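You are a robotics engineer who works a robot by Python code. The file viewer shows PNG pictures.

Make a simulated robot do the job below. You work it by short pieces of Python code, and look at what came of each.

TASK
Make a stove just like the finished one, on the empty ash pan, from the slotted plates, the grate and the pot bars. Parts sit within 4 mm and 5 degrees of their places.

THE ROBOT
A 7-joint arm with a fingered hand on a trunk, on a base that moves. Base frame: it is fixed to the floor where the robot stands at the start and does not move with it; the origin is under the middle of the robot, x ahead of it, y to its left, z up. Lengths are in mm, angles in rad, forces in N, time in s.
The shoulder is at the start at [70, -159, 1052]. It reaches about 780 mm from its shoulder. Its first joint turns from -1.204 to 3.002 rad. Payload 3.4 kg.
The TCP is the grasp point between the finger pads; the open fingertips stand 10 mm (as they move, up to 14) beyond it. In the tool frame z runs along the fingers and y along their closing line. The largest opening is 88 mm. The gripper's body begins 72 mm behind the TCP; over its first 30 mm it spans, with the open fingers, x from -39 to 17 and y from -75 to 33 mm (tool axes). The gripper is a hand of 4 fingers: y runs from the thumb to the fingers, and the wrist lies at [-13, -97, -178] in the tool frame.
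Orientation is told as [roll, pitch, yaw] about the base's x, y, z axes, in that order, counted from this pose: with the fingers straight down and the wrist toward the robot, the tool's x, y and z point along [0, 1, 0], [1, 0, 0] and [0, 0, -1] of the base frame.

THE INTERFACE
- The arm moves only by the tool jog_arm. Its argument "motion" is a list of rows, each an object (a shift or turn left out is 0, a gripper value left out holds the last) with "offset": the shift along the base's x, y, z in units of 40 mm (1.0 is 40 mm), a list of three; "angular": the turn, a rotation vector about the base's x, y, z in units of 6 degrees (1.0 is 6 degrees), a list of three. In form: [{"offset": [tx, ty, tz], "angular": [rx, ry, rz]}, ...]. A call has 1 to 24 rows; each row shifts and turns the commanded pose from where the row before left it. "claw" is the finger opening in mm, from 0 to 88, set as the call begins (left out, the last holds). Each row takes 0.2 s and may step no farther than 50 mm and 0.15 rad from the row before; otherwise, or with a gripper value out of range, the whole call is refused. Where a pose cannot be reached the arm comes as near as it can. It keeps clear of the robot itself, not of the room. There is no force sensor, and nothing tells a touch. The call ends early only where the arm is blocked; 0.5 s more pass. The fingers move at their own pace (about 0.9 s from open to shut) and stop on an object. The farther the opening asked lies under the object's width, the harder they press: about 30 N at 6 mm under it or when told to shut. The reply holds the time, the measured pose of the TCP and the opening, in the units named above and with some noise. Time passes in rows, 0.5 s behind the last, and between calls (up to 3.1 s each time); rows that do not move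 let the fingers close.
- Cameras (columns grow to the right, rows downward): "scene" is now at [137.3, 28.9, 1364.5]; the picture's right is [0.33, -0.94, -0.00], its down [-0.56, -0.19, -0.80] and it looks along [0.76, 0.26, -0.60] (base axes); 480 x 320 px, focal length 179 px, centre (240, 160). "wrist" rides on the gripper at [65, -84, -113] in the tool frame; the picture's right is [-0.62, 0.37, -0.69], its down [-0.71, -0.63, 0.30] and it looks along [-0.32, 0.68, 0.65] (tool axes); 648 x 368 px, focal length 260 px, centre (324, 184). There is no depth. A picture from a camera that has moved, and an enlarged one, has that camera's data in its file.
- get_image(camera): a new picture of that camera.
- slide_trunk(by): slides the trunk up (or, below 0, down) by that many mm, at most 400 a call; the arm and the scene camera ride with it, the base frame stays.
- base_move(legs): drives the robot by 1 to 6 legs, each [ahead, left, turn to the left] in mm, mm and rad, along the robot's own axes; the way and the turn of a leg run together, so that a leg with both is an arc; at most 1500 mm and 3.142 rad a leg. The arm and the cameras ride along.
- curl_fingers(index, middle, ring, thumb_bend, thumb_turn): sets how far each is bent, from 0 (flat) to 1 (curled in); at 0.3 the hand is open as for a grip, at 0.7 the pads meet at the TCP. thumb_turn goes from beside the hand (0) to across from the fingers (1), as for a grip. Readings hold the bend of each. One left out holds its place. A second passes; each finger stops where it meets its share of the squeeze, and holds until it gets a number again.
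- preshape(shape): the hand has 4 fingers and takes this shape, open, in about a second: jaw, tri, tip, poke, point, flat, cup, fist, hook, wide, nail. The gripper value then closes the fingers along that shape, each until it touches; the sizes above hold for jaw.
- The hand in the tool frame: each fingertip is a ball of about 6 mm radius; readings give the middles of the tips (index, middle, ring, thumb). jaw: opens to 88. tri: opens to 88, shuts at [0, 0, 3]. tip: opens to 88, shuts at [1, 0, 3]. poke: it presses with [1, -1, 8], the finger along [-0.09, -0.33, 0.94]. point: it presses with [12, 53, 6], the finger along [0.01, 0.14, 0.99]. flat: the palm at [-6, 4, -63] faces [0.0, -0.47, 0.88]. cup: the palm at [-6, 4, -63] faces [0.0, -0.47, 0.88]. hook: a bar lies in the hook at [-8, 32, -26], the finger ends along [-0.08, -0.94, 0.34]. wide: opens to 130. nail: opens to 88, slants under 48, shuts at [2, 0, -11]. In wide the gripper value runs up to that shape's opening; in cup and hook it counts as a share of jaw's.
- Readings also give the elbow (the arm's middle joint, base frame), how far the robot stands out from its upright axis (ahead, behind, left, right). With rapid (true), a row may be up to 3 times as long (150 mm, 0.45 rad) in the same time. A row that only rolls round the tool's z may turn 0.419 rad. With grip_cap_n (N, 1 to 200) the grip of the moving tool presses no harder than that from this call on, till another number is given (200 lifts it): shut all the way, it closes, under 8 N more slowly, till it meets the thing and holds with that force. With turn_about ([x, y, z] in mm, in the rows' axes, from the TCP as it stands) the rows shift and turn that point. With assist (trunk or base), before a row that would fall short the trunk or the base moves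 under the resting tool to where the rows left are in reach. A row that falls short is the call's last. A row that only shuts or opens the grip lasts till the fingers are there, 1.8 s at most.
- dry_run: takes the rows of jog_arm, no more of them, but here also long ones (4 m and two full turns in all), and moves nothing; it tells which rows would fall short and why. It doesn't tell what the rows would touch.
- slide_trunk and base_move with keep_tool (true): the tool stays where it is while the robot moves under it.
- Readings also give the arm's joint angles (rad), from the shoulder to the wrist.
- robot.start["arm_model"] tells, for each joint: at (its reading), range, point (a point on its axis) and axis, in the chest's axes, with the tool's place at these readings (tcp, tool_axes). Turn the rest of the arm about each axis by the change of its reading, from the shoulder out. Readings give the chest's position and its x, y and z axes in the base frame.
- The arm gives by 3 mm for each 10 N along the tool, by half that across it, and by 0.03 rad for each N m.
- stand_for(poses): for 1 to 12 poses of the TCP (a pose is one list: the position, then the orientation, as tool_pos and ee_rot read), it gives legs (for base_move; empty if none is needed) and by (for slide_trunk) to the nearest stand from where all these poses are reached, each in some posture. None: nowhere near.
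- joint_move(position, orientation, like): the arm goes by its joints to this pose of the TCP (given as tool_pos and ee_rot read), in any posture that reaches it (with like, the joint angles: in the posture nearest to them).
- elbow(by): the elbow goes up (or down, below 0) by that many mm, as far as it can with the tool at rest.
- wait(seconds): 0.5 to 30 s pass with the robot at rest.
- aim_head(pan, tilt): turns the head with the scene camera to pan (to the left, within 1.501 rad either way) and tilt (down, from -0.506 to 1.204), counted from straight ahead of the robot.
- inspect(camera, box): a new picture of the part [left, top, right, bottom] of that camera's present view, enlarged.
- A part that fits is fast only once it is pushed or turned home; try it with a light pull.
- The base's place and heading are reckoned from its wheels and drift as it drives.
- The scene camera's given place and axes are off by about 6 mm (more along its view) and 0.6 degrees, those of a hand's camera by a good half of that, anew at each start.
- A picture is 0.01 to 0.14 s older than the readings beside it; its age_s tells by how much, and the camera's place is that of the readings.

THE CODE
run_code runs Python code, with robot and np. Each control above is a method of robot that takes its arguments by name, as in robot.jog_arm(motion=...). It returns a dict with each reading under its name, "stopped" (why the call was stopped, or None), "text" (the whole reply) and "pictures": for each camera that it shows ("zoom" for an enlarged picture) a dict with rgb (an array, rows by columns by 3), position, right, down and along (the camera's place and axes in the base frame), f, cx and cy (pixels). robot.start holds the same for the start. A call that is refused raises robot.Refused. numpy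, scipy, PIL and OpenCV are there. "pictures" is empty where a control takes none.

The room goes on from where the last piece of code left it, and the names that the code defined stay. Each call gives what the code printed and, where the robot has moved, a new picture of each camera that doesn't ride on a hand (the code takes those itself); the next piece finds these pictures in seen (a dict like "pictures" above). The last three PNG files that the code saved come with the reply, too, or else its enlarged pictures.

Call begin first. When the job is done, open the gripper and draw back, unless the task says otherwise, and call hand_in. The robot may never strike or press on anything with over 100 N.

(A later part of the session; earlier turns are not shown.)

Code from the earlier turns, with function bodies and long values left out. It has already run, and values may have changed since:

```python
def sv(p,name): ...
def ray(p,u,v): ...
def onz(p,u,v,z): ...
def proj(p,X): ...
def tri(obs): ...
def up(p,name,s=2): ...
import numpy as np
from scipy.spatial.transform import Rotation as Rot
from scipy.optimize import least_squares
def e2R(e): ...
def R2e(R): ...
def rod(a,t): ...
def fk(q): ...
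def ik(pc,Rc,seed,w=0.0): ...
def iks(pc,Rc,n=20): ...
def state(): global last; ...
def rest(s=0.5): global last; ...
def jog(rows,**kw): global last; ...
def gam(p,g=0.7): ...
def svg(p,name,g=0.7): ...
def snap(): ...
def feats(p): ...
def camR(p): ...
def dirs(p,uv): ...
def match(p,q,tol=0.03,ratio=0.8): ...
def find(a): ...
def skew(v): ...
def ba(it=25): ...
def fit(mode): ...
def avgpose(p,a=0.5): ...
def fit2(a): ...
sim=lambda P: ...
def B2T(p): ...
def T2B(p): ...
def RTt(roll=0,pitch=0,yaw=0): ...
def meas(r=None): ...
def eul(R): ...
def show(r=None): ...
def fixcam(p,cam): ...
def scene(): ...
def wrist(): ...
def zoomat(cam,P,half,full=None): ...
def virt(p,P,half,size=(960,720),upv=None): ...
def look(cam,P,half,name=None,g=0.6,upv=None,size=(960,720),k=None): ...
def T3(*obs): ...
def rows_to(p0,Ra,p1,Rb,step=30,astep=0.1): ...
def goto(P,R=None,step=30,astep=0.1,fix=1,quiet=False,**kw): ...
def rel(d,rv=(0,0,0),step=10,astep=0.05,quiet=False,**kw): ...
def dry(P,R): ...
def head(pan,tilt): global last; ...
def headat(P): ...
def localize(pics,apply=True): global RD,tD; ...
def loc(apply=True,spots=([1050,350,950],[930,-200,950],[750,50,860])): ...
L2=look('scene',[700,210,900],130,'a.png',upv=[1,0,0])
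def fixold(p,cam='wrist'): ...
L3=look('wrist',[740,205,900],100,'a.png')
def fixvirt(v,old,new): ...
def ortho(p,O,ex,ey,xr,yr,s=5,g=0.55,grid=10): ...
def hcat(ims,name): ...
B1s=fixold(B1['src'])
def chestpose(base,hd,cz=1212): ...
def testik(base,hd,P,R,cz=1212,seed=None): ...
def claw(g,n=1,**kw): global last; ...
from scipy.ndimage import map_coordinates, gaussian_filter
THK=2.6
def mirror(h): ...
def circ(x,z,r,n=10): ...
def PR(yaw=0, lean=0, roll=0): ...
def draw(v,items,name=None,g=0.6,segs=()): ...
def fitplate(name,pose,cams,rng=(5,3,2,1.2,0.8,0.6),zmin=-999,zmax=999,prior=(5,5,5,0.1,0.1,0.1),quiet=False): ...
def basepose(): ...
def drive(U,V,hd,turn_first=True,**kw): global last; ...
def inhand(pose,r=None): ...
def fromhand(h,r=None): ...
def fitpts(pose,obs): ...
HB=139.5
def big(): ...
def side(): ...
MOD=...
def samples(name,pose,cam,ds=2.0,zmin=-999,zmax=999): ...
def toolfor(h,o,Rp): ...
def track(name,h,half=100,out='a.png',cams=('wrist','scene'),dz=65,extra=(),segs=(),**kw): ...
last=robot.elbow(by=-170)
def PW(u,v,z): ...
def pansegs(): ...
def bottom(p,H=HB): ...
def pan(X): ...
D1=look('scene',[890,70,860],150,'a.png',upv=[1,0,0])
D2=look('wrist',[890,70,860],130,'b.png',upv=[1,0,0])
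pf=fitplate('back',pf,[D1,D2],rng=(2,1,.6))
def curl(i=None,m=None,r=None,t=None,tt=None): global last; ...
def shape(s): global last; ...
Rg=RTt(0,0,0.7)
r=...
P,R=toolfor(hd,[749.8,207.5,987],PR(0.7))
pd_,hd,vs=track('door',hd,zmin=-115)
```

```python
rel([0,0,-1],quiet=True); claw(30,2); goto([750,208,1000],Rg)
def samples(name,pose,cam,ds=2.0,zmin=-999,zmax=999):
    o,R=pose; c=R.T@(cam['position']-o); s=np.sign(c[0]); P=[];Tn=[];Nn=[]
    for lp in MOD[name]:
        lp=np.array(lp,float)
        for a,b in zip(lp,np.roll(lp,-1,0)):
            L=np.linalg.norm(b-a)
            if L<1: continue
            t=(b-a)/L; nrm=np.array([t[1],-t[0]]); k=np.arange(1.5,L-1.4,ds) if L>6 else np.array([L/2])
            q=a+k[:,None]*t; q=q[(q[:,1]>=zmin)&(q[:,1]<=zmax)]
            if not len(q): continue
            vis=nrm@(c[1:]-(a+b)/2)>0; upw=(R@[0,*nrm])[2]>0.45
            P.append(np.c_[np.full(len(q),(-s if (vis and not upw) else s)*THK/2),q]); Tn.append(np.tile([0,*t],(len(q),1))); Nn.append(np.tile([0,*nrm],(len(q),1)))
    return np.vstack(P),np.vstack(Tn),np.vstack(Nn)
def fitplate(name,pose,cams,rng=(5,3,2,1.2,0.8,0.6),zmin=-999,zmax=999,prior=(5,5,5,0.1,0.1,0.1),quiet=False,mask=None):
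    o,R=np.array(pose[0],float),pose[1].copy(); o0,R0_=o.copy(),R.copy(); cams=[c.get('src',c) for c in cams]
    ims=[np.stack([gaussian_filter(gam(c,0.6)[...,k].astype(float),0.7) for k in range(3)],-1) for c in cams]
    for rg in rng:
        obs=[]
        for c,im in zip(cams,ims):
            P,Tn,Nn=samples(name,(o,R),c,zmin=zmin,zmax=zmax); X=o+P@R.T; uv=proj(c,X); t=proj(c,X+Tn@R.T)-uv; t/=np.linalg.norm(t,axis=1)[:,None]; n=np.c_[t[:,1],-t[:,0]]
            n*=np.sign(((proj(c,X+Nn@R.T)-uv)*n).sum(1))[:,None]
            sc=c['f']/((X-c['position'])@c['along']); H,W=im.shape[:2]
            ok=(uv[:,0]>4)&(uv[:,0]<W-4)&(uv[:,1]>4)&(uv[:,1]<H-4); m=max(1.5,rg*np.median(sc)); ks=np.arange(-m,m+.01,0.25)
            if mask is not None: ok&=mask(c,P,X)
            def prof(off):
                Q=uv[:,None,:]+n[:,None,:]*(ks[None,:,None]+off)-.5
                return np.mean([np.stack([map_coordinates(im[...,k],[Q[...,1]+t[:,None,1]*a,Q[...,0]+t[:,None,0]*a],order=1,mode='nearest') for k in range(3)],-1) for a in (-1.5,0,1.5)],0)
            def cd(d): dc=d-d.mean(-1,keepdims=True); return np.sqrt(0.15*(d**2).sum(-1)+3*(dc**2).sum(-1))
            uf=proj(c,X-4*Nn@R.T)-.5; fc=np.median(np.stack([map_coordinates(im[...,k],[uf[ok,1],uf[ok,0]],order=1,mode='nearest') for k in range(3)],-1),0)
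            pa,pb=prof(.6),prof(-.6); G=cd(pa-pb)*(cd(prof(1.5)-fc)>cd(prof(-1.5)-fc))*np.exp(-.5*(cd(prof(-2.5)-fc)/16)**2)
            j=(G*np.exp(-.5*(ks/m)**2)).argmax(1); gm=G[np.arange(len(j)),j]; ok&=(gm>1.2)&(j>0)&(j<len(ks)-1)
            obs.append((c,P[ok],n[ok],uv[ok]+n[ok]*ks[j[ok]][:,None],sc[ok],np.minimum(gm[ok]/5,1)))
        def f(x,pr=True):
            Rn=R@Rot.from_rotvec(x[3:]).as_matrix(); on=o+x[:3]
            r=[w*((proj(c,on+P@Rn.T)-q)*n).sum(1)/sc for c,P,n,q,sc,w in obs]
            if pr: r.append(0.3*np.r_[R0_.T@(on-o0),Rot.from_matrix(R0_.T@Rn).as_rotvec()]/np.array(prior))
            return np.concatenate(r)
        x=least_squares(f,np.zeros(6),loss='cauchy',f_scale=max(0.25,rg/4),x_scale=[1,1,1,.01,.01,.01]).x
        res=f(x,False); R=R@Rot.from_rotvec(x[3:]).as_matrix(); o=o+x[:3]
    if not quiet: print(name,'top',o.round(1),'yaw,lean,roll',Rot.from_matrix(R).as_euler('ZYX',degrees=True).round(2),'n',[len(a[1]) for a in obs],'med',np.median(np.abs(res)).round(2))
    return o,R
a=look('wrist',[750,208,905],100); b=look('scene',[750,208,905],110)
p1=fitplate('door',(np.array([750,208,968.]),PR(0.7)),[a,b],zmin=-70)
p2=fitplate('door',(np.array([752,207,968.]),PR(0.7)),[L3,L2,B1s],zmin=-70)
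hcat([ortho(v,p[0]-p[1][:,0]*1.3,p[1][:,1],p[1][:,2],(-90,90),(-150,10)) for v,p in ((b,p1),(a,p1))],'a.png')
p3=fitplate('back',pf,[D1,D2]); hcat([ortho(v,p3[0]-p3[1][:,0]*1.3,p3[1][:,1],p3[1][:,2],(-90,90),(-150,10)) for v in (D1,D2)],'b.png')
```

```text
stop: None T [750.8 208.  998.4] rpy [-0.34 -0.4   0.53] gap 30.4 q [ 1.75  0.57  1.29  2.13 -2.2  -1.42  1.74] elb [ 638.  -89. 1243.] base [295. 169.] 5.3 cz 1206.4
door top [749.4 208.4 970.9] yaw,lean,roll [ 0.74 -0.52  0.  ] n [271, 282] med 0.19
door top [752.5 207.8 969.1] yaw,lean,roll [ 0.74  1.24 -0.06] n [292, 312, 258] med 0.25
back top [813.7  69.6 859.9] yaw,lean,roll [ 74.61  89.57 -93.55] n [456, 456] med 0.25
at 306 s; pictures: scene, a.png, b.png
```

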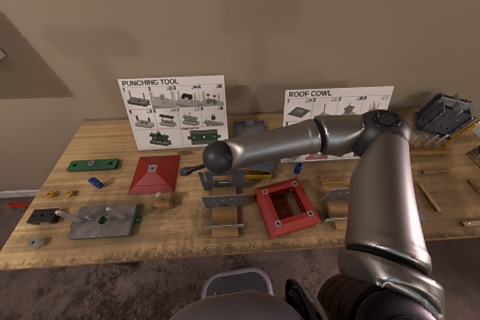

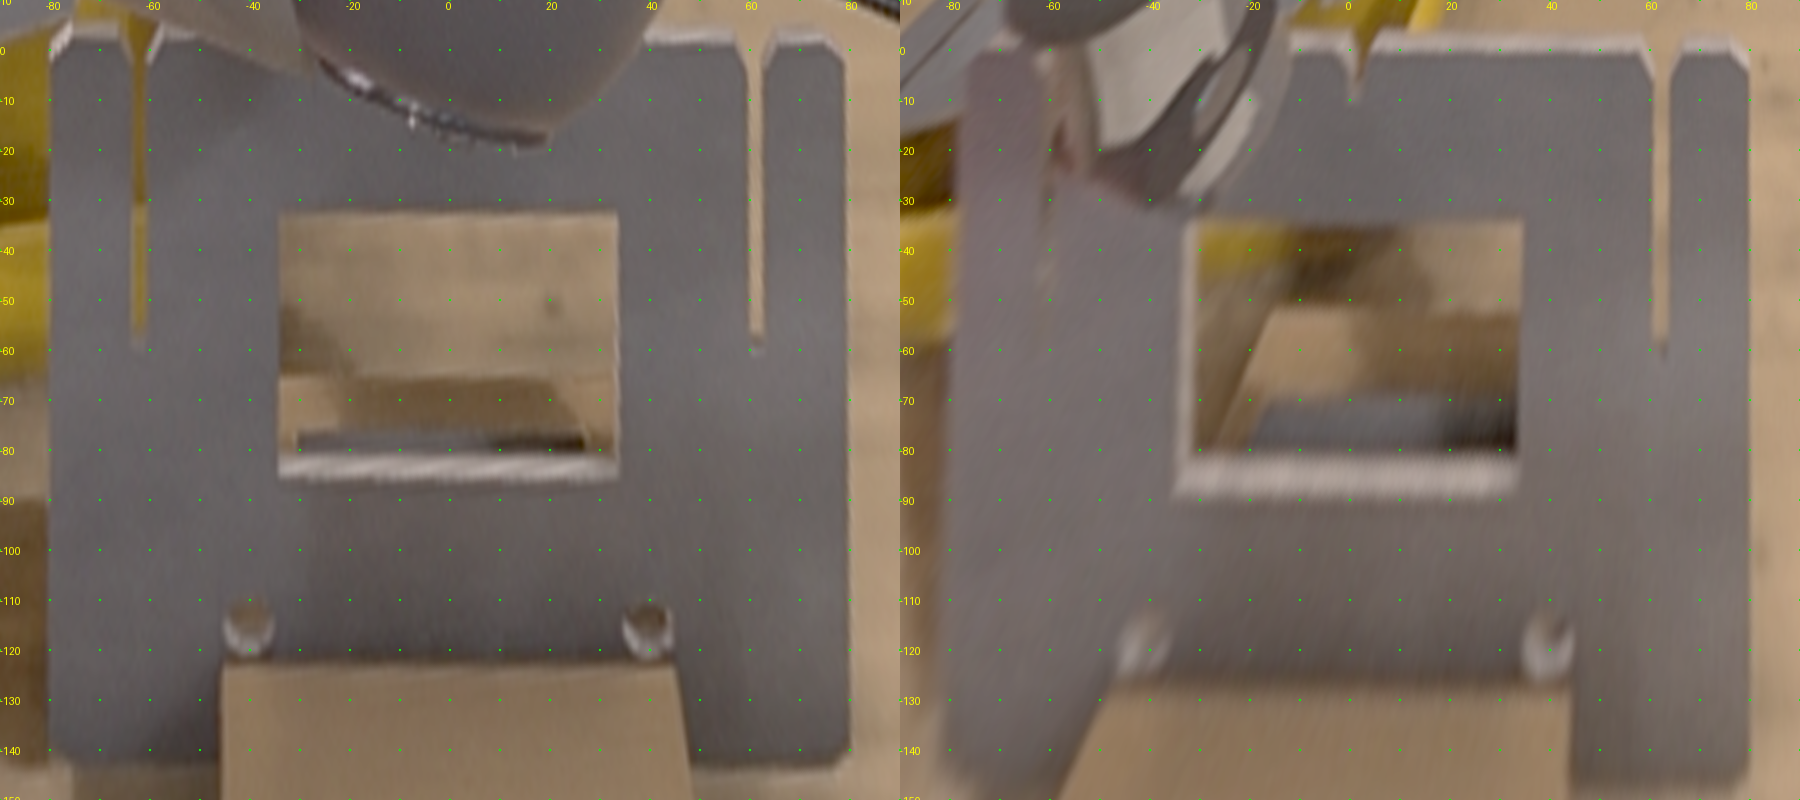

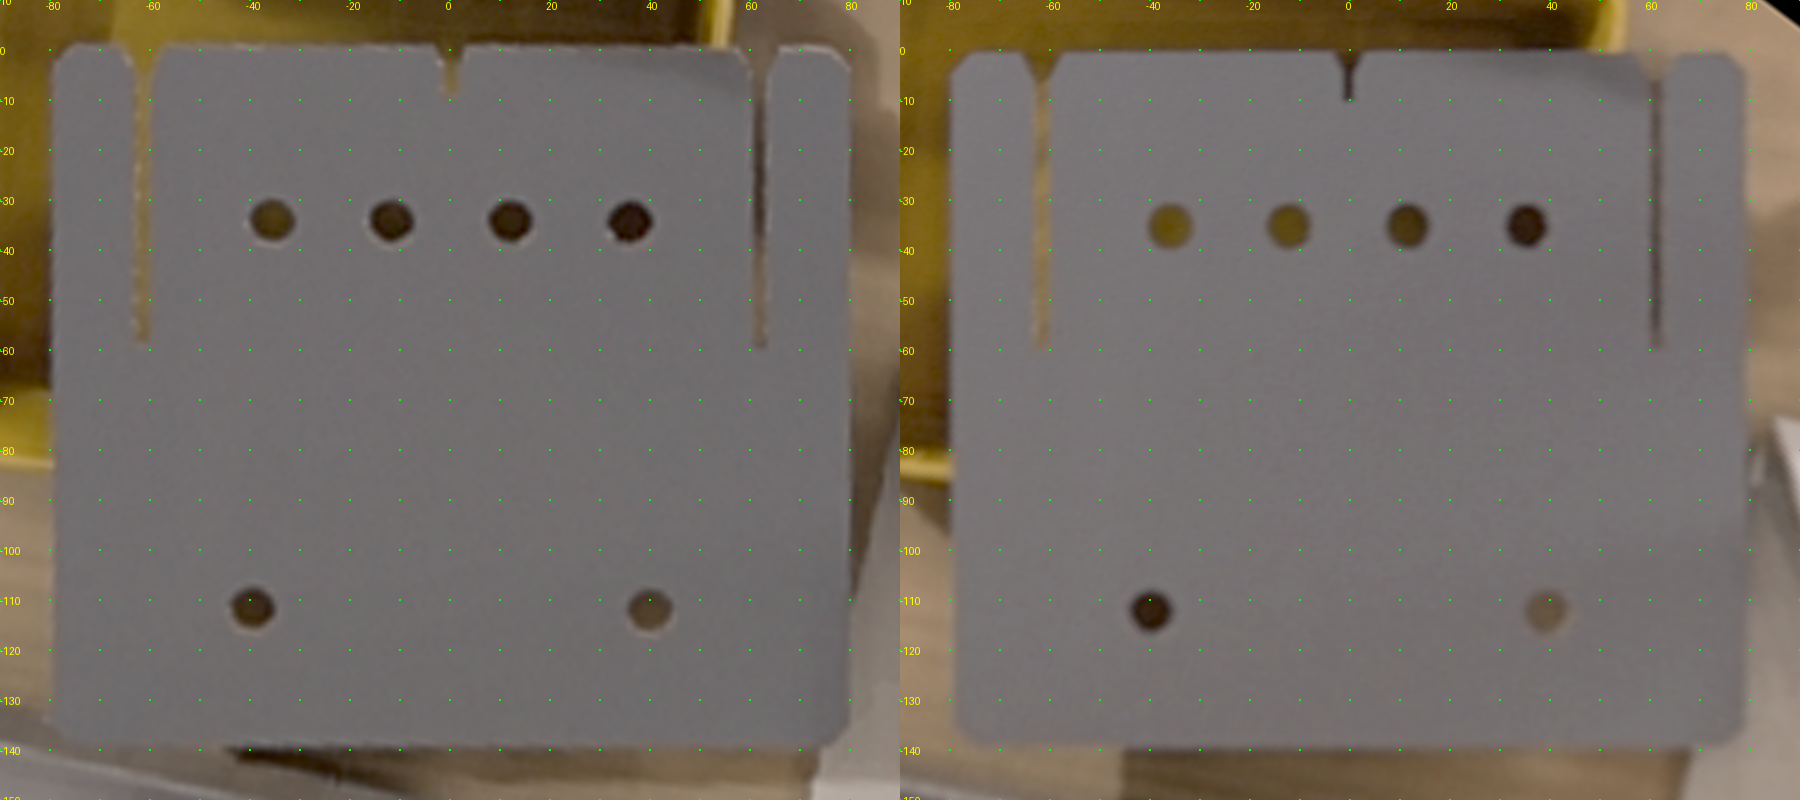

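```python
MOD['door'][1]=[(-34.2,-33.3),(34.2,-33.3),(34.2,-84),(-34.2,-84)]
pd_=fitplate('door',p1,[a,b])
r=shape('jaw'); r=claw(30)
goto([pd_[0][0]-1,208,950],Rg,step=12)
r=curl(0.6,0.6,0.6,0.6,1.0); r=curl(0.68,0.68,0.68); print(r['fingertips'],r['bend'])
r=curl(t=0.82); print(r['fingertips'],r['bend']); r=rest(1); print(r['fingertips'],r['bend'])
hd=inhand(pd_)
pd_,hd,vs=track('door',hd,out=None,cams=('wrist',))
rel([0,0,8],step=4)
for k in range(4):
    pd_,hd,vs=track('door',hd,cams=('wrist',)); r=rest(5); print(r['finger_gap'],r['fingertips'],r['bend'])
```

```text
door top [749.9 208.6 970.3] yaw,lean,roll [ 0.77  0.42 -0.21] n [421, 446] med 0.2
stop: None T [750.1 208.1 950.1] rpy [-0.06 -0.29  0.47] gap 30.3 q [ 1.67  0.54  1.2   2.1  -2.33 -1.36  1.81] elb [ 642.  -81. 1222.] base [295. 169.] 5.3 cz 1206.4
[[4.8, 8.9, 3.9], [-8.8, 8.2, 4.6], [-23.2, 9.4, 0.6], [0.0, -17.2, 2.0]] [0.67, 0.68, 0.68, 0.6, 1.0]
[[4.8, 8.9, 3.9], [-9.8, 9.3, 3.0], [-22.8, 9.0, 0.9], [0.6, 0.1, -1.6]] [0.66, 0.67, 0.67, 0.69, 1.0]
[[4.8, 8.9, 3.9], [-9.8, 9.3, 3.0], [-22.8, 9.0, 0.9], [2.6, -0.9, -1.2]] [0.66, 0.67, 0.67, 0.69, 1.0]
door top [751.1 207.9 969.5] yaw,lean,roll [ 0.46  1.46 -0.18] n [413] med 0.13
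  in hand [  0.2   3.8 -19.6] [-0.4  1.7 -0.1]
stop: None T [748.9 208.4 956.6] rpy [-0.06 -0.11  0.81] gap 0.1 q [ 1.69  0.55  1.21  2.11 -2.31 -1.36  1.8 ] elb [ 640.  -83. 1227.] base [295. 169.] 5.3 cz 1206.0
door top [751.6 208.6 975.4] yaw,lean,roll [ 0.3   1.45 -1.04] n [424] med 0.13
  in hand [  0.1   2.7 -18.8] [-0.5  1.6 -1. ]
0.1 [[4.8, 8.9, 3.9], [-10.5, 8.7, 4.0], [-22.8, 9.0, 0.9], [2.6, -0.9, -1.2]] [0.66, 0.67, 0.67, 0.69, 1.0]
door top [752.5 208.6 976.9] yaw,lean,roll [ 0.29  1.45 -1.22] n [422] med 0.11
  in hand [  0.5   3.4 -18.8] [-0.5  1.7 -1.2]
0.1 [[4.8, 8.9, 3.9], [-10.5, 8.7, 4.0], [-22.8, 9.0, 0.9], [2.6, -0.9, -1.2]] [0.66, 0.67, 0.67, 0.69, 1.0]
door top [752.4 208.6 977. ] yaw,lean,roll [ 0.31  1.42 -1.22] n [423] med 0.13
  in hand [  0.6   3.4 -18.8] [-0.5  1.6 -1.2]
0.1 [[4.8, 8.9, 3.9], [-10.5, 8.7, 4.0], [-22.8, 9.0, 0.9], [2.6, -0.9, -1.2]] [0.66, 0.67, 0.67, 0.69, 1.0]
door top [752.4 208.6 976.9] yaw,lean,roll [ 0.28  1.44 -1.23] n [427] med 0.13
  in hand [  0.6   3.5 -18.7] [-0.5  1.7 -1.2]
0.1 [[4.8, 8.9, 3.9], [-10.5, 8.7, 4.0], [-22.8, 9.0, 0.9], [2.6, -0.9, -1.2]] [0.66, 0.67, 0.67, 0.69, 1.0]
at 336 s; pictures: scene, a.png
```

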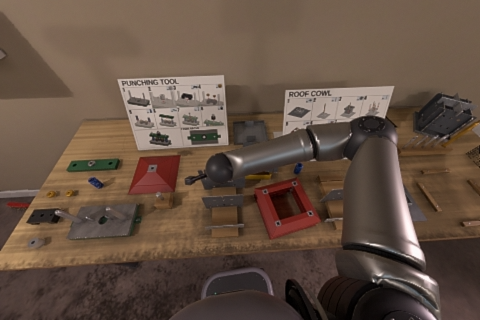

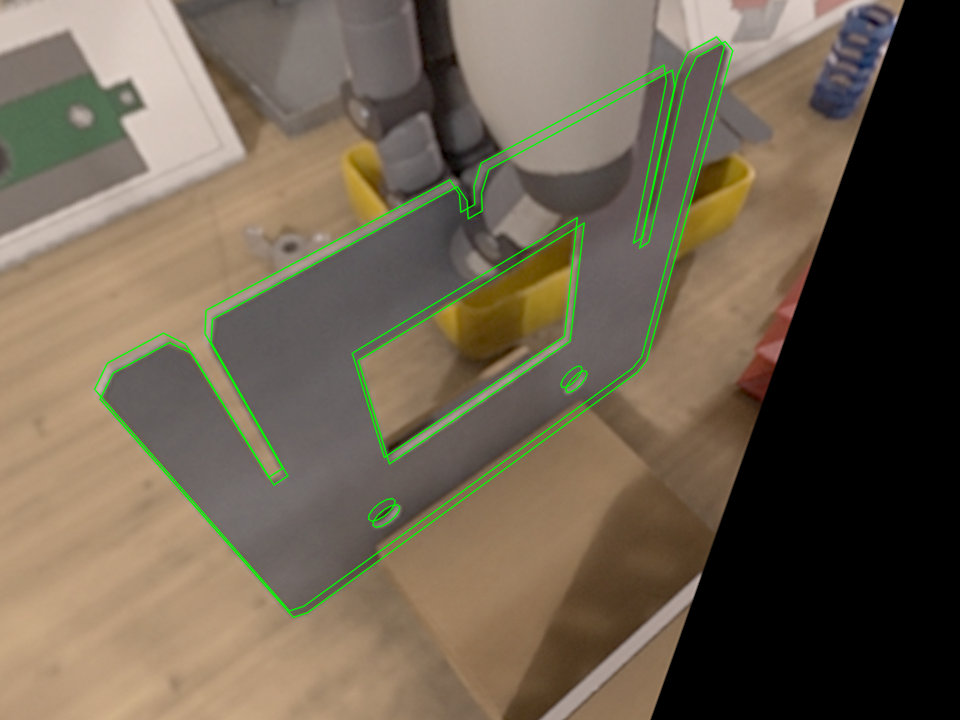

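```python
rel([0,0,-7],step=4)
r=curl(t=0.6); r=curl(0.62,0.62,0.62)
goto([752,208,949.5],Rg,step=5)
r=curl(0.72,0.72,0.70); print(r['fingertips'],r['bend'])
r=curl(t=0.82); print(r['fingertips'],r['bend']); r=rest(1); print(r['fingertips'],r['bend'])
hd=inhand((np.array([750,208.5,969.5]),PR(0.7)))
pd_,hd,vs=track('door',hd,out=None,cams=('wrist',))
rel([0,0,21],step=4)
for k in range(4):
    pd_,hd,vs=track('door',hd,cams=('wrist',),rng=(8,6,4,2,1,.6)); print(bottom(pd_)); r=rest(5); print(r['finger_gap'],r['fingertips'],r['bend'])
```

```text
stop: None T [748.7 208.6 951.5] rpy [-0.17 -0.11  0.87] gap 0.1 q [ 1.68  0.54  1.2   2.11 -2.32 -1.36  1.81] elb [ 645.  -85. 1223.] base [295. 169.] 5.3 cz 1206.0
stop: None T [751.7 208.8 949.8] rpy [ 0.06 -0.06  0.53] gap 17.2 q [ 1.68  0.54  1.2   2.09 -2.32 -1.35  1.81] elb [ 642.  -84. 1221.] base [295. 169.] 5.3 cz 1206.0
[[4.5, 1.5, 1.4], [-9.7, 2.9, 1.6], [-22.9, 6.9, -0.5], [-0.5, -16.8, 3.4]] [0.72, 0.72, 0.7, 0.61, 1.0]
[[4.5, 4.5, 1.9], [-7.7, 4.9, 1.3], [-22.9, 6.9, -0.5], [1.1, -4.8, 0.5]] [0.71, 0.71, 0.7, 0.67, 1.0]
[[4.4, 4.8, 3.0], [-8.2, 5.0, 1.5], [-22.9, 6.9, -0.5], [1.1, -4.8, 0.5]] [0.71, 0.71, 0.7, 0.67, 1.0]
door top [751.  207.7 969.5] yaw,lean,roll [ 0.42  1.17 -0.18] n [423] med 0.14
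  in hand [ -1.1  -0.7 -19.6] [-0.2  1.3 -0.2]
stop: None T [752.  209.2 970.7] rpy [0.06 0.46 0.64] gap 0.0 q [ 1.72  0.55  1.22  2.11 -2.25 -1.36  1.78] elb [ 639.  -87. 1234.] base [295. 169.] 5.3 cz 1206.0
door top [751.1 206.7 989.6] yaw,lean,roll [0.08 0.83 0.89] n [468] med 0.13
  in hand [ -2.5  -1.1 -18.9] [-0.6  0.4  0.8]
[749.079 208.821 850.118]
0.0 [[4.4, 4.8, 3.0], [-8.2, 5.0, 1.5], [-22.9, 6.9, -0.5], [1.1, -4.8, 0.5]] [0.71, 0.71, 0.7, 0.67, 1.0]
door top [751.2 206.8 989.7] yaw,lean,roll [0.08 0.87 0.85] n [463] med 0.14
  in hand [ -2.4  -1.1 -18.9] [-0.6  0.4  0.8]
[749.097 208.823 850.258]
0.0 [[4.4, 4.8, 3.0], [-8.2, 5.0, 1.5], [-22.9, 6.9, -0.5], [1.1, -4.8, 0.5]] [0.71, 0.71, 0.7, 0.67, 1.0]
door top [751.2 206.8 989.8] yaw,lean,roll [0.09 0.85 0.84] n [465] med 0.13
  in hand [ -2.4  -1.2 -19. ] [-0.6  0.4  0.8]
[749.095 208.815 850.33 ]
0.0 [[4.4, 4.8, 3.0], [-8.2, 5.0, 1.5], [-22.9, 6.9, -0.5], [1.1, -4.8, 0.5]] [0.71, 0.71, 0.7, 0.67, 1.0]
door top [751.3 206.8 989.7] yaw,lean,roll [0.08 0.88 0.83] n [461] med 0.13
  in hand [ -2.4  -1.1 -18.9] [-0.6  0.4  0.8]
[749.102 208.798 850.252]
0.0 [[4.4, 4.8, 3.0], [-8.2, 5.0, 1.5], [-22.9, 6.9, -0.5], [1.1, -4.8, 0.5]] [0.71, 0.71, 0.7, 0.67, 1.0]
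at 365 s; pictures: scene, a.png
```

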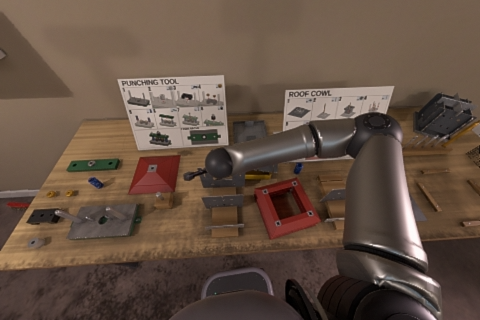

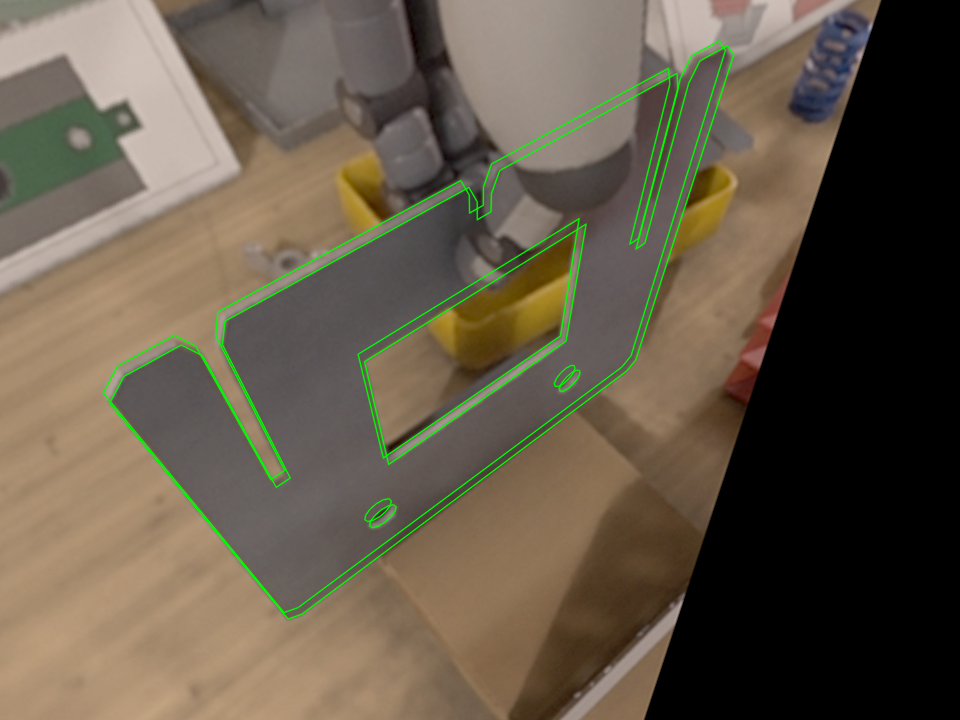

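```python
rel([0,0,6],step=4,quiet=True)
for d in ([0,15,0],[0,-15,0],[8,0,0],[-8,0,0]): rel(d,step=15,quiet=True)
pd_,hd,vs=track('door',hd,cams=('wrist',),rng=(8,6,4,2,1,.6),out=None); print(bottom(pd_),last['fingertips'])
rel([0,0,0],(0,-6,0),astep=0.03); rest(2)
pd_,hd,vs=track('door',hd,cams=('wrist',),rng=(10,8,6,4,2,1,.6),out='b.png'); print(bottom(pd_),last['fingertips'])
rel([0,0,0],(0,6,0),astep=0.03); rest(2)
pd_,hd,vs=track('door',hd,cams=('wrist',),rng=(10,8,6,4,2,1,.6)); print(bottom(pd_),last['fingertips'])
```

```text
door top [764.5 203.9 978.8] yaw,lean,roll [-9.19  7.73 -0.92] n [269] med 0.14
  in hand [-2.2 12.2 -1.9] [-9.8  7.3 -1. ]
[745.654 204.669 840.567] [[4.4, 6.3, 3.1], [-7.5, 2.6, 0.9], [-22.9, 6.9, -0.5], [1.8, -3.4, 0.0]]
stop: None T [752.4 207.8 976.7] rpy [ 0.11 -5.73  0.58] gap 0.0 q [ 1.75  0.54  1.18  2.17 -2.37 -1.4   1.88] elb [ 641.  -84. 1241.] base [295. 169.] 5.3 cz 1206.0
door top [770.5 204.7 977.8] yaw,lean,roll [-14.85   6.63   0.03] n [295] med 0.2
  in hand [-2.7 17.9  1. ] [-15.7  12.1  -1.6]
[754.95  208.884 839.213] [[4.4, 6.3, 3.1], [-7.5, 2.6, 0.9], [-22.9, 6.9, -0.5], [1.8, -3.4, 0.0]]
stop: None T [752.9 208.2 976.9] rpy [0.29 0.11 0.58] gap 0.0 q [ 1.76  0.55  1.21  2.11 -2.23 -1.35  1.79] elb [ 639.  -84. 1242.] base [295. 169.] 5.3 cz 1206.0
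door top [753.6 206.9 994.5] yaw,lean,roll [-14.91   6.58  -1.08] n [491] med 0.16
  in hand [ -0.9   0.9 -17.7] [-15.6   6.4  -1.4]
[737.508 208.455 855.978] [[4.4, 6.3, 3.1], [-7.5, 2.6, 0.9], [-22.9, 6.9, -0.5], [1.8, -3.4, 0.0]]
at 376 s; pictures: scene, b.png, a.png
```

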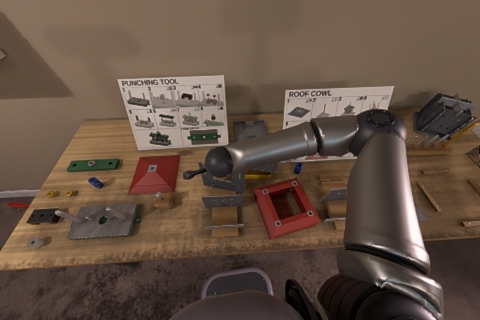

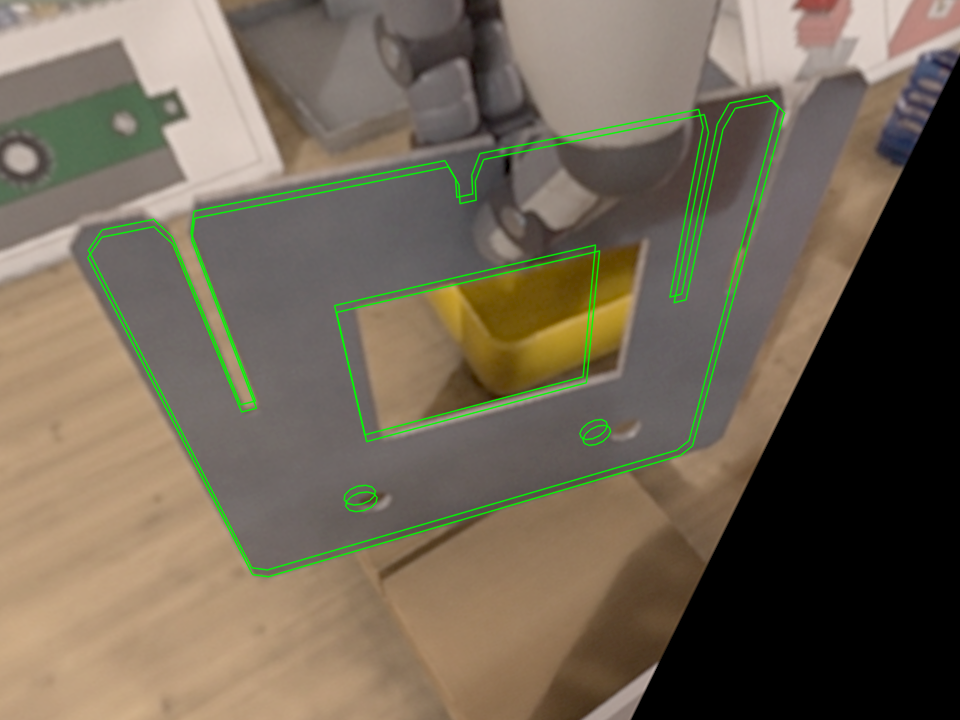

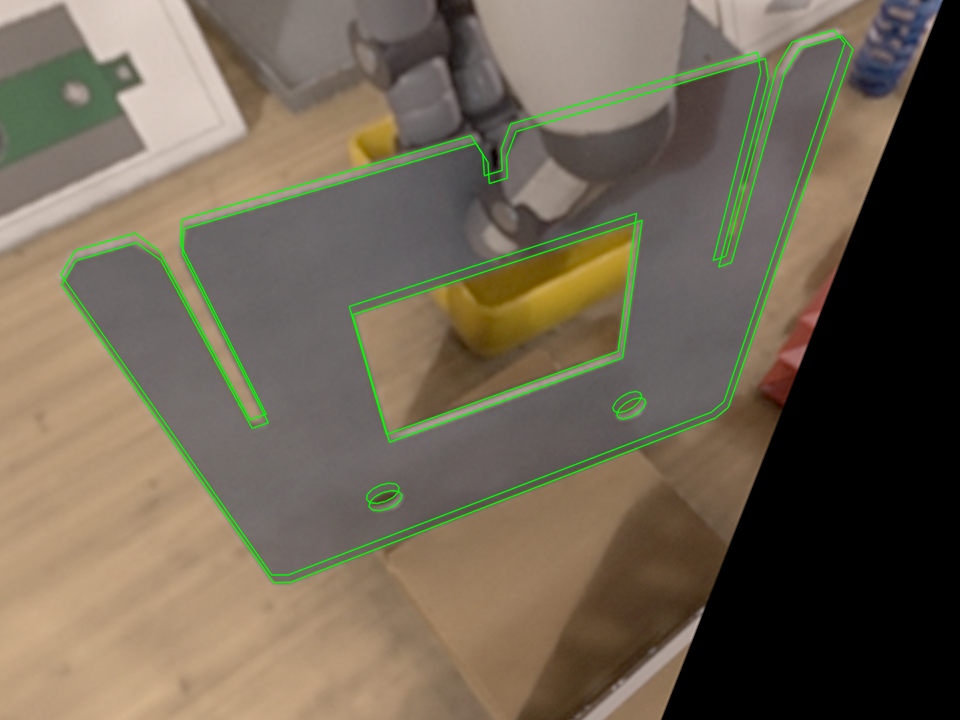

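```python
def aim_bottom(name,h,B,yaw,H=HB,lean=None,n=2,cams=('wrist',),step=4,out=None,**kw):
    # put the middle of the plate's bottom edge at B, level, with the given yaw
    for k in range(n):
        cur=fromhand(h); ln=Rot.from_matrix(cur[1]).as_euler('ZYX',degrees=True)[1] if lean is None else lean
        Rp=PR(yaw,ln); P,R=toolfor(h,np.array(B)+Rp[:,2]*H,Rp); goto(P,R,step=step,astep=0.04,fix=0,quiet=True); rest(0.5)
        p,h,vs=track(name,h,cams=cams,out=out if k==n-1 else None,rng=(6,4,2,1,.6),**kw); print('   bottom',bottom(p,H).round(1),'tool',eul(meas()[1]).round(1))
    return p,h,vs
pd_,hd,vs=aim_bottom('door',hd,[749.2,208,858],0.7,lean=2,n=2)
pd_,hd,vs=aim_bottom('door',hd,[749.2,208,855],0.7,n=1,cams=('wrist','scene'),out='a.png')
```

```text
door top [753.3 207.4 998.3] yaw,lean,roll [ 0.3   3.49 -0.63] n [469] med 0.12
  in hand [ -1.    1.7 -19.4] [-15.9   7.8  -1.7]
   bottom [744.8 205.9 859. ] tool [-0.2 -4.5 16.1]
door top [754.8 208.9 997.3] yaw,lean,roll [0.68 2.66 0.03] n [468] med 0.13
  in hand [ -0.9   1.9 -19.2] [-16.2   8.5  -1.6]
   bottom [748.4 208.9 858. ] tool [-0.1 -6.1 16.7]
door top [753.1 207.6 995.9] yaw,lean,roll [1.   1.78 0.3 ] n [488, 278] med 0.19
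  in hand [ -0.6  -0.5 -20.4] [-15.9   7.6  -1.3]
   bottom [748.8 208.3 856.5] tool [-0.1 -6.1 16.7]
at 381 s; pictures: scene, a.png
```

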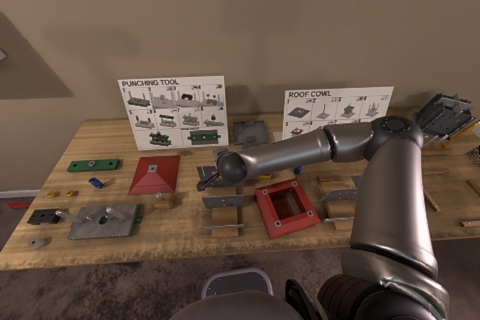

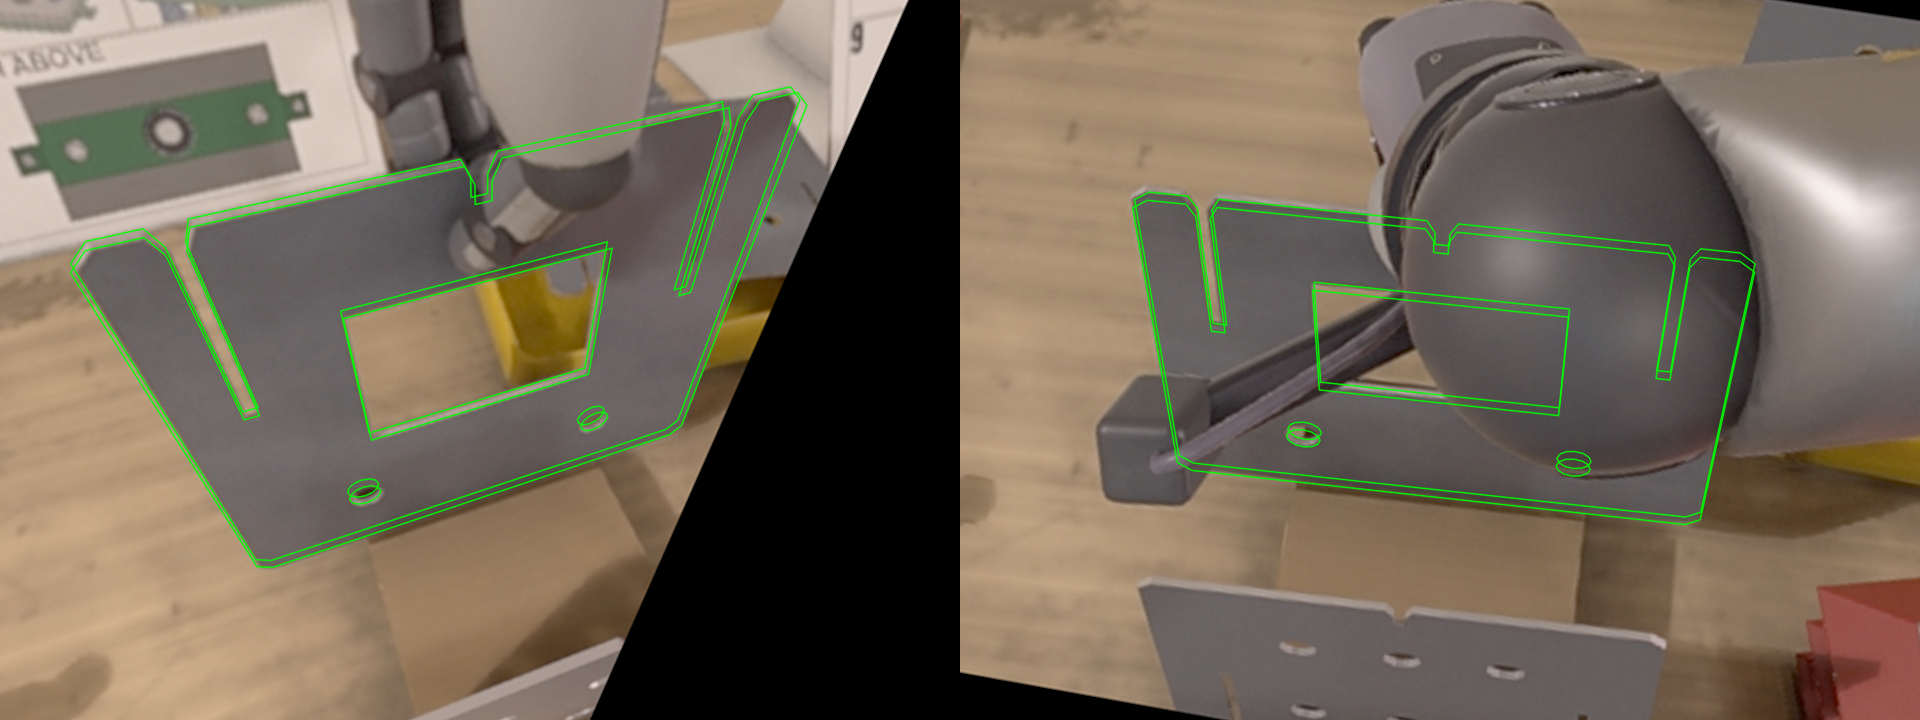

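```python
def stepdown(name,h,dz,n,H=HB,cams=('wrist',),tol=1.5,out='a.png',**kw):
    h0=h[0][2]
    for k in range(n):
        rel([0,0,-dz],step=3,quiet=True)
        p,h,vs=track(name,h,cams=cams,out=out,**kw); print('   bottom',bottom(p,H).round(1),'tcp',meas()[0].round(1))
        if k==0 and len(cams)==1 and False: h0=h[0][2]
        if h[0][2]<h0-tol: print('   pushed back in the hand'); break
    return p,h,vs
pd_,hd,vs=track('door',hd,cams=('wrist',),out=None); print(bottom(pd_))
pd_,hd,vs=stepdown('door',hd,4,4)
```

```text
door top [755.1 207.8 994.3] yaw,lean,roll [ 0.76  2.48 -0.11] n [472] med 0.13
  in hand [ -0.9   1.3 -18.6] [-16.1   8.3  -1.7]
[749.066 207.464 854.921]
door top [754.3 208.3 990.5] yaw,lean,roll [ 0.75  2.46 -0.1 ] n [475] med 0.14
  in hand [ -0.8   1.2 -18.7] [-16.1   8.4  -1.8]
   bottom [748.3 208.  851.2] tcp [754.8 209.3 971.8]
door top [755.6 208.1 991.2] yaw,lean,roll [ 0.62  3.05 -0.17] n [469] med 0.14
  in hand [ -1.6   2.6 -20. ] [-16.2   9.1  -2. ]
   bottom [748.1 207.6 851.9] tcp [754.8 209.5 971.1]
door top [755.8 208.5 991. ] yaw,lean,roll [ 0.52  3.13 -0.29] n [474] med 0.14
  in hand [ -1.2   3.6 -21.3] [-16.2   9.4  -2.1]
   bottom [748.2 207.7 851.7] tcp [754.4 209.3 969.4]
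   pushed back in the hand
at 384 s; pictures: scene, a.png
```

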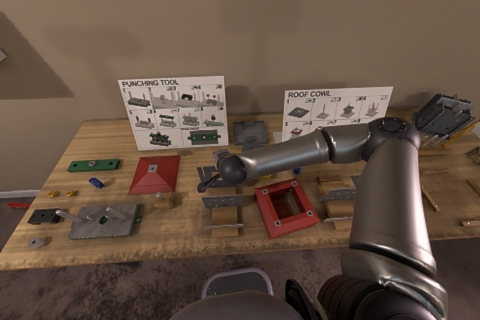

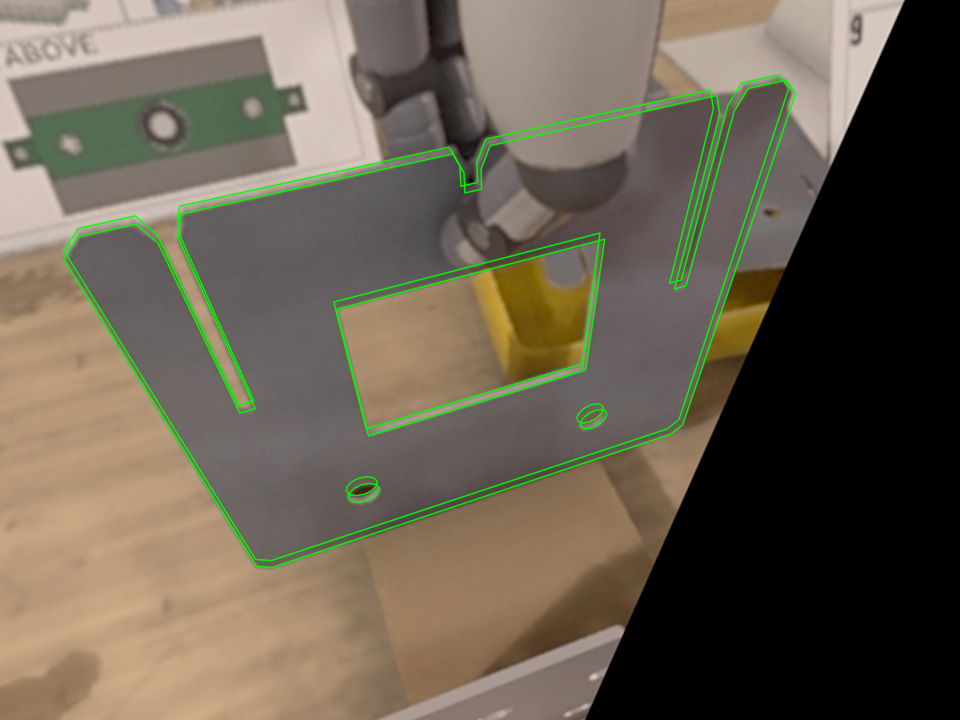

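```python
rel([0,0,10],step=3,quiet=True)
pd_,hd,vs=track('door',hd,cams=('wrist',),out=None); B=bottom(pd_); print(B)
rel([749.8-B[0],0,852.5-B[2]],step=3,quiet=True)
pd_,hd,vs=track('door',hd,cams=('wrist',),out=None); print(bottom(pd_))
pd_,hd,vs=stepdown('door',hd,3,3,tol=1.2)
```

```text
door top [756.  209.6 992.5] yaw,lean,roll [-2.25  5.5   0.29] n [468] med 0.14
  in hand [ -1.3   4.  -20.1] [-19.3  11.1  -1.7]
[742.709 210.82  853.643]
door top [762.7 210.2 993. ] yaw,lean,roll [-2.3   5.4   0.06] n [465] med 0.11
  in hand [ -0.7   4.7 -20.1] [-19.3  11.   -1.9]
[749.589 210.896 854.145]
door top [764.5 209.6 991.2] yaw,lean,roll [-2.25  6.07 -0.05] n [456] med 0.11
  in hand [ -1.2   4.4 -20.1] [-19.3  11.8  -2.1]
   bottom [749.7 210.1 852.5] tcp [762.  210.1 970.7]
door top [762.9 211.  991. ] yaw,lean,roll [-2.51  5.7  -0.1 ] n [464] med 0.12
  in hand [ -0.8   4.4 -20.9] [-19.5  11.7  -2.3]
   bottom [749.1 211.3 852.2] tcp [760.8 211.2 969.7]
door top [763.7 210.4 990.7] yaw,lean,roll [-2.56  6.09 -0.27] n [461] med 0.12
  in hand [ -1.6   5.  -21.1] [-19.5  12.1  -2.4]
   bottom [748.9 210.4 852. ] tcp [760.8 211.2 969.2]
at 387 s; pictures: scene, a.png
```

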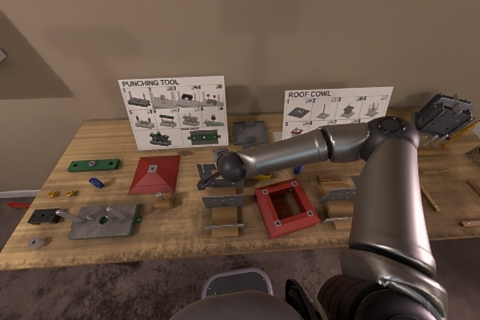

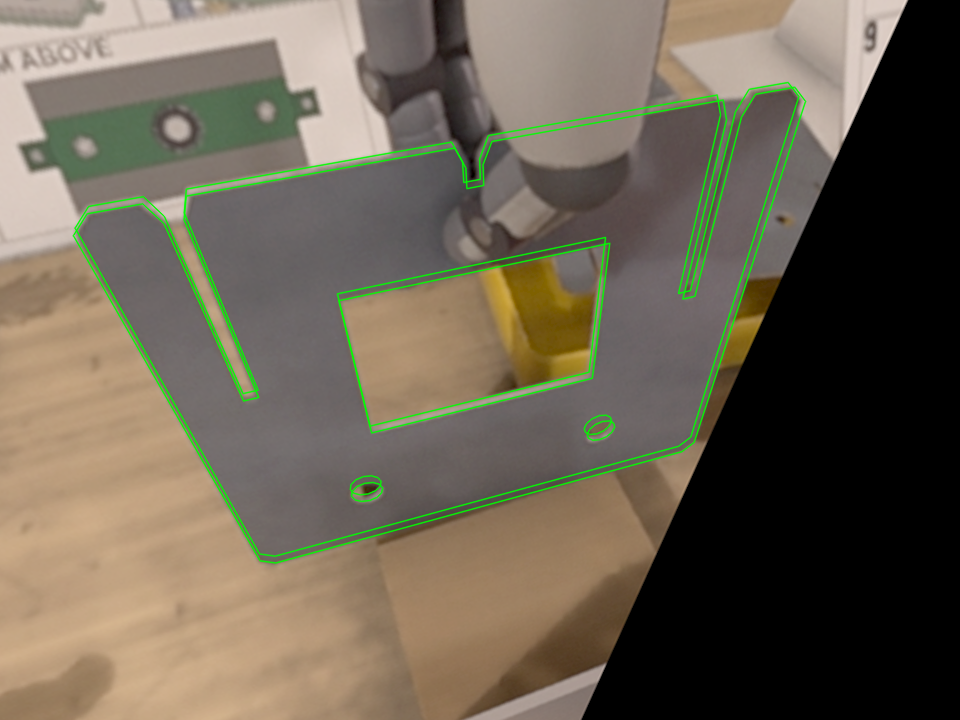

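```python
rel([0,0,9],step=3,quiet=True)
pd_,hd,vs=track('door',hd,cams=('wrist',),out=None); print(bottom(pd_))
pd_,hd,vs=aim_bottom('door',hd,[749.7,208,855],0.6,lean=3,n=2)
pd_,hd,vs=aim_bottom('door',hd,[749.7,208,853.5],0.6,n=1)
rel([0,0,-3.5],step=2,quiet=True); pd_,hd,vs=track('door',hd,cams=('wrist',)); print(bottom(pd_))
```

```text
door top [762.8 210.6 992.4] yaw,lean,roll [-3.23  6.01 -0.19] n [454] med 0.12
  in hand [ -0.9   3.8 -20. ] [-20.1  11.6  -2.3]
[748.145 210.926 853.652]
door top [757.9 207.1 994.1] yaw,lean,roll [-0.33  4.46 -0.11] n [459] med 0.14
  in hand [ -0.2   5.2 -18.9] [-21.   13.   -2.7]
   bottom [747.  206.9 855. ] tool [-0.7 -8.9 20.4]
door top [758.6 208.6 993.8] yaw,lean,roll [0.5  3.58 0.02] n [454] med 0.13
  in hand [ -0.9   5.  -19.7] [-21.   13.7  -2.5]
   bottom [749.9 208.5 854.6] tool [ -1.3 -10.4  21.3]
door top [757.7 207.7 992.4] yaw,lean,roll [ 0.43  3.54 -0.12] n [456] med 0.14
  in hand [ -0.8   5.5 -19.4] [-21.1  13.7  -2.6]
   bottom [749.1 207.3 853.2] tool [ -1.3 -10.4  21.3]
door top [758.1 206.7 988.6] yaw,lean,roll [ 0.44  3.88 -0.25] n [457] med 0.12
  in hand [ -1.    4.7 -19.9] [-21.1  13.8  -2.7]
[748.63  206.072 849.466]
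at 393 s; pictures: scene, a.png
```

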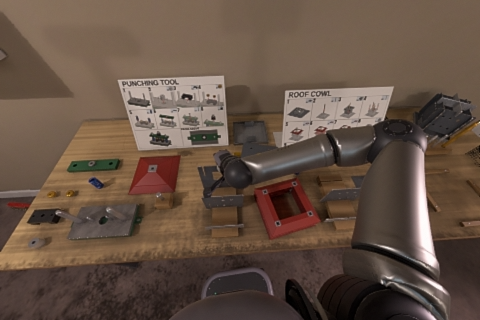

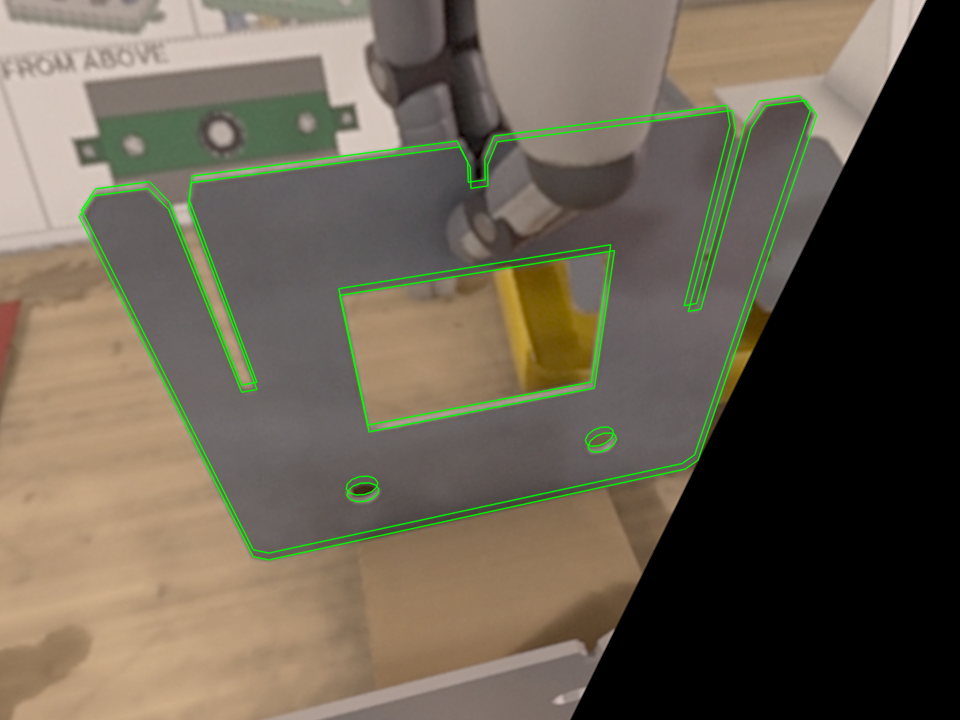

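```python
rel([-3,0.5,-6],step=2,quiet=True); pd_,hd,vs=track('door',hd,cams=('wrist',),out=None); print(bottom(pd_))
if bottom(pd_)[2]<846:
    rel([-3,0.5,-7],step=2,quiet=True); pd_,hd,vs=track('door',hd,cams=('wrist',),out=None); print(bottom(pd_))
    rel([0,0,830.5-bottom(pd_)[2]],step=2,quiet=True); pd_,hd,vs=track('door',hd,cams=('wrist',)); print(bottom(pd_))
    if bottom(pd_)[2]<833:
        curl(0.58,0.58,0.58,0.58); show(); print(last['fingertips'])
        rel([0,0,45],step=10)
        a=look('wrist',[750,208,905],100); b=look('scene',[750,208,905],110)
        pd_=fitplate('door',(np.array([750,208,969.]),PR(0.7)),[a,b],zmin=-115)
        hcat([draw(v,[('door',pd_,(0,255,0))]) for v in (a,b)],'a.png')
```

```text
door top [754.3 208.1 982.8] yaw,lean,roll [ 0.35  2.38 -0.06] n [421] med 0.12
  in hand [ -0.9   4.5 -20.1] [-21.2  12.3  -2.6]
[748.521 207.937 843.456]
door top [751.  208.8 976.3] yaw,lean,roll [ 0.34  1.15 -0.08] n [430] med 0.15
  in hand [ -0.5   3.7 -20.3] [-21.1  11.2  -2.6]
[748.257 208.627 836.824]
door top [752.1 209.4 969.8] yaw,lean,roll [ 0.29  1.39 -0.13] n [430] med 0.15
  in hand [ -0.6   3.8 -20.2] [-21.1  11.4  -2.6]
[748.688 209.088 830.299]
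stop: None T [751.9 209.9 949.6] rpy [ -1.32 -10.37  21.33] gap 26.1 q [ 1.69  0.66  1.09  2.21 -2.66 -1.12  1.66] elb [ 630. -113. 1224.] base [295. 169.] 5.3 cz 1207.5
[[5.1, 20.6, 3.4], [-9.5, 20.1, 3.7], [-22.7, 19.3, 0.0], [0.1, -19.8, 2.6]]
stop: None T [750.8 210.2 994.6] rpy [ -1.09 -10.31  21.33] gap 26.7 q [ 1.81  0.7   1.15  2.26 -2.48 -1.14  1.59] elb [ 623. -124. 1247.] base [295. 169.] 5.3 cz 1202.2
door top [753.  210.9 969.2] yaw,lean,roll [ 0.11  1.78 -0.27] n [392, 230] med 0.18
at 400 s; pictures: scene, a.png
```

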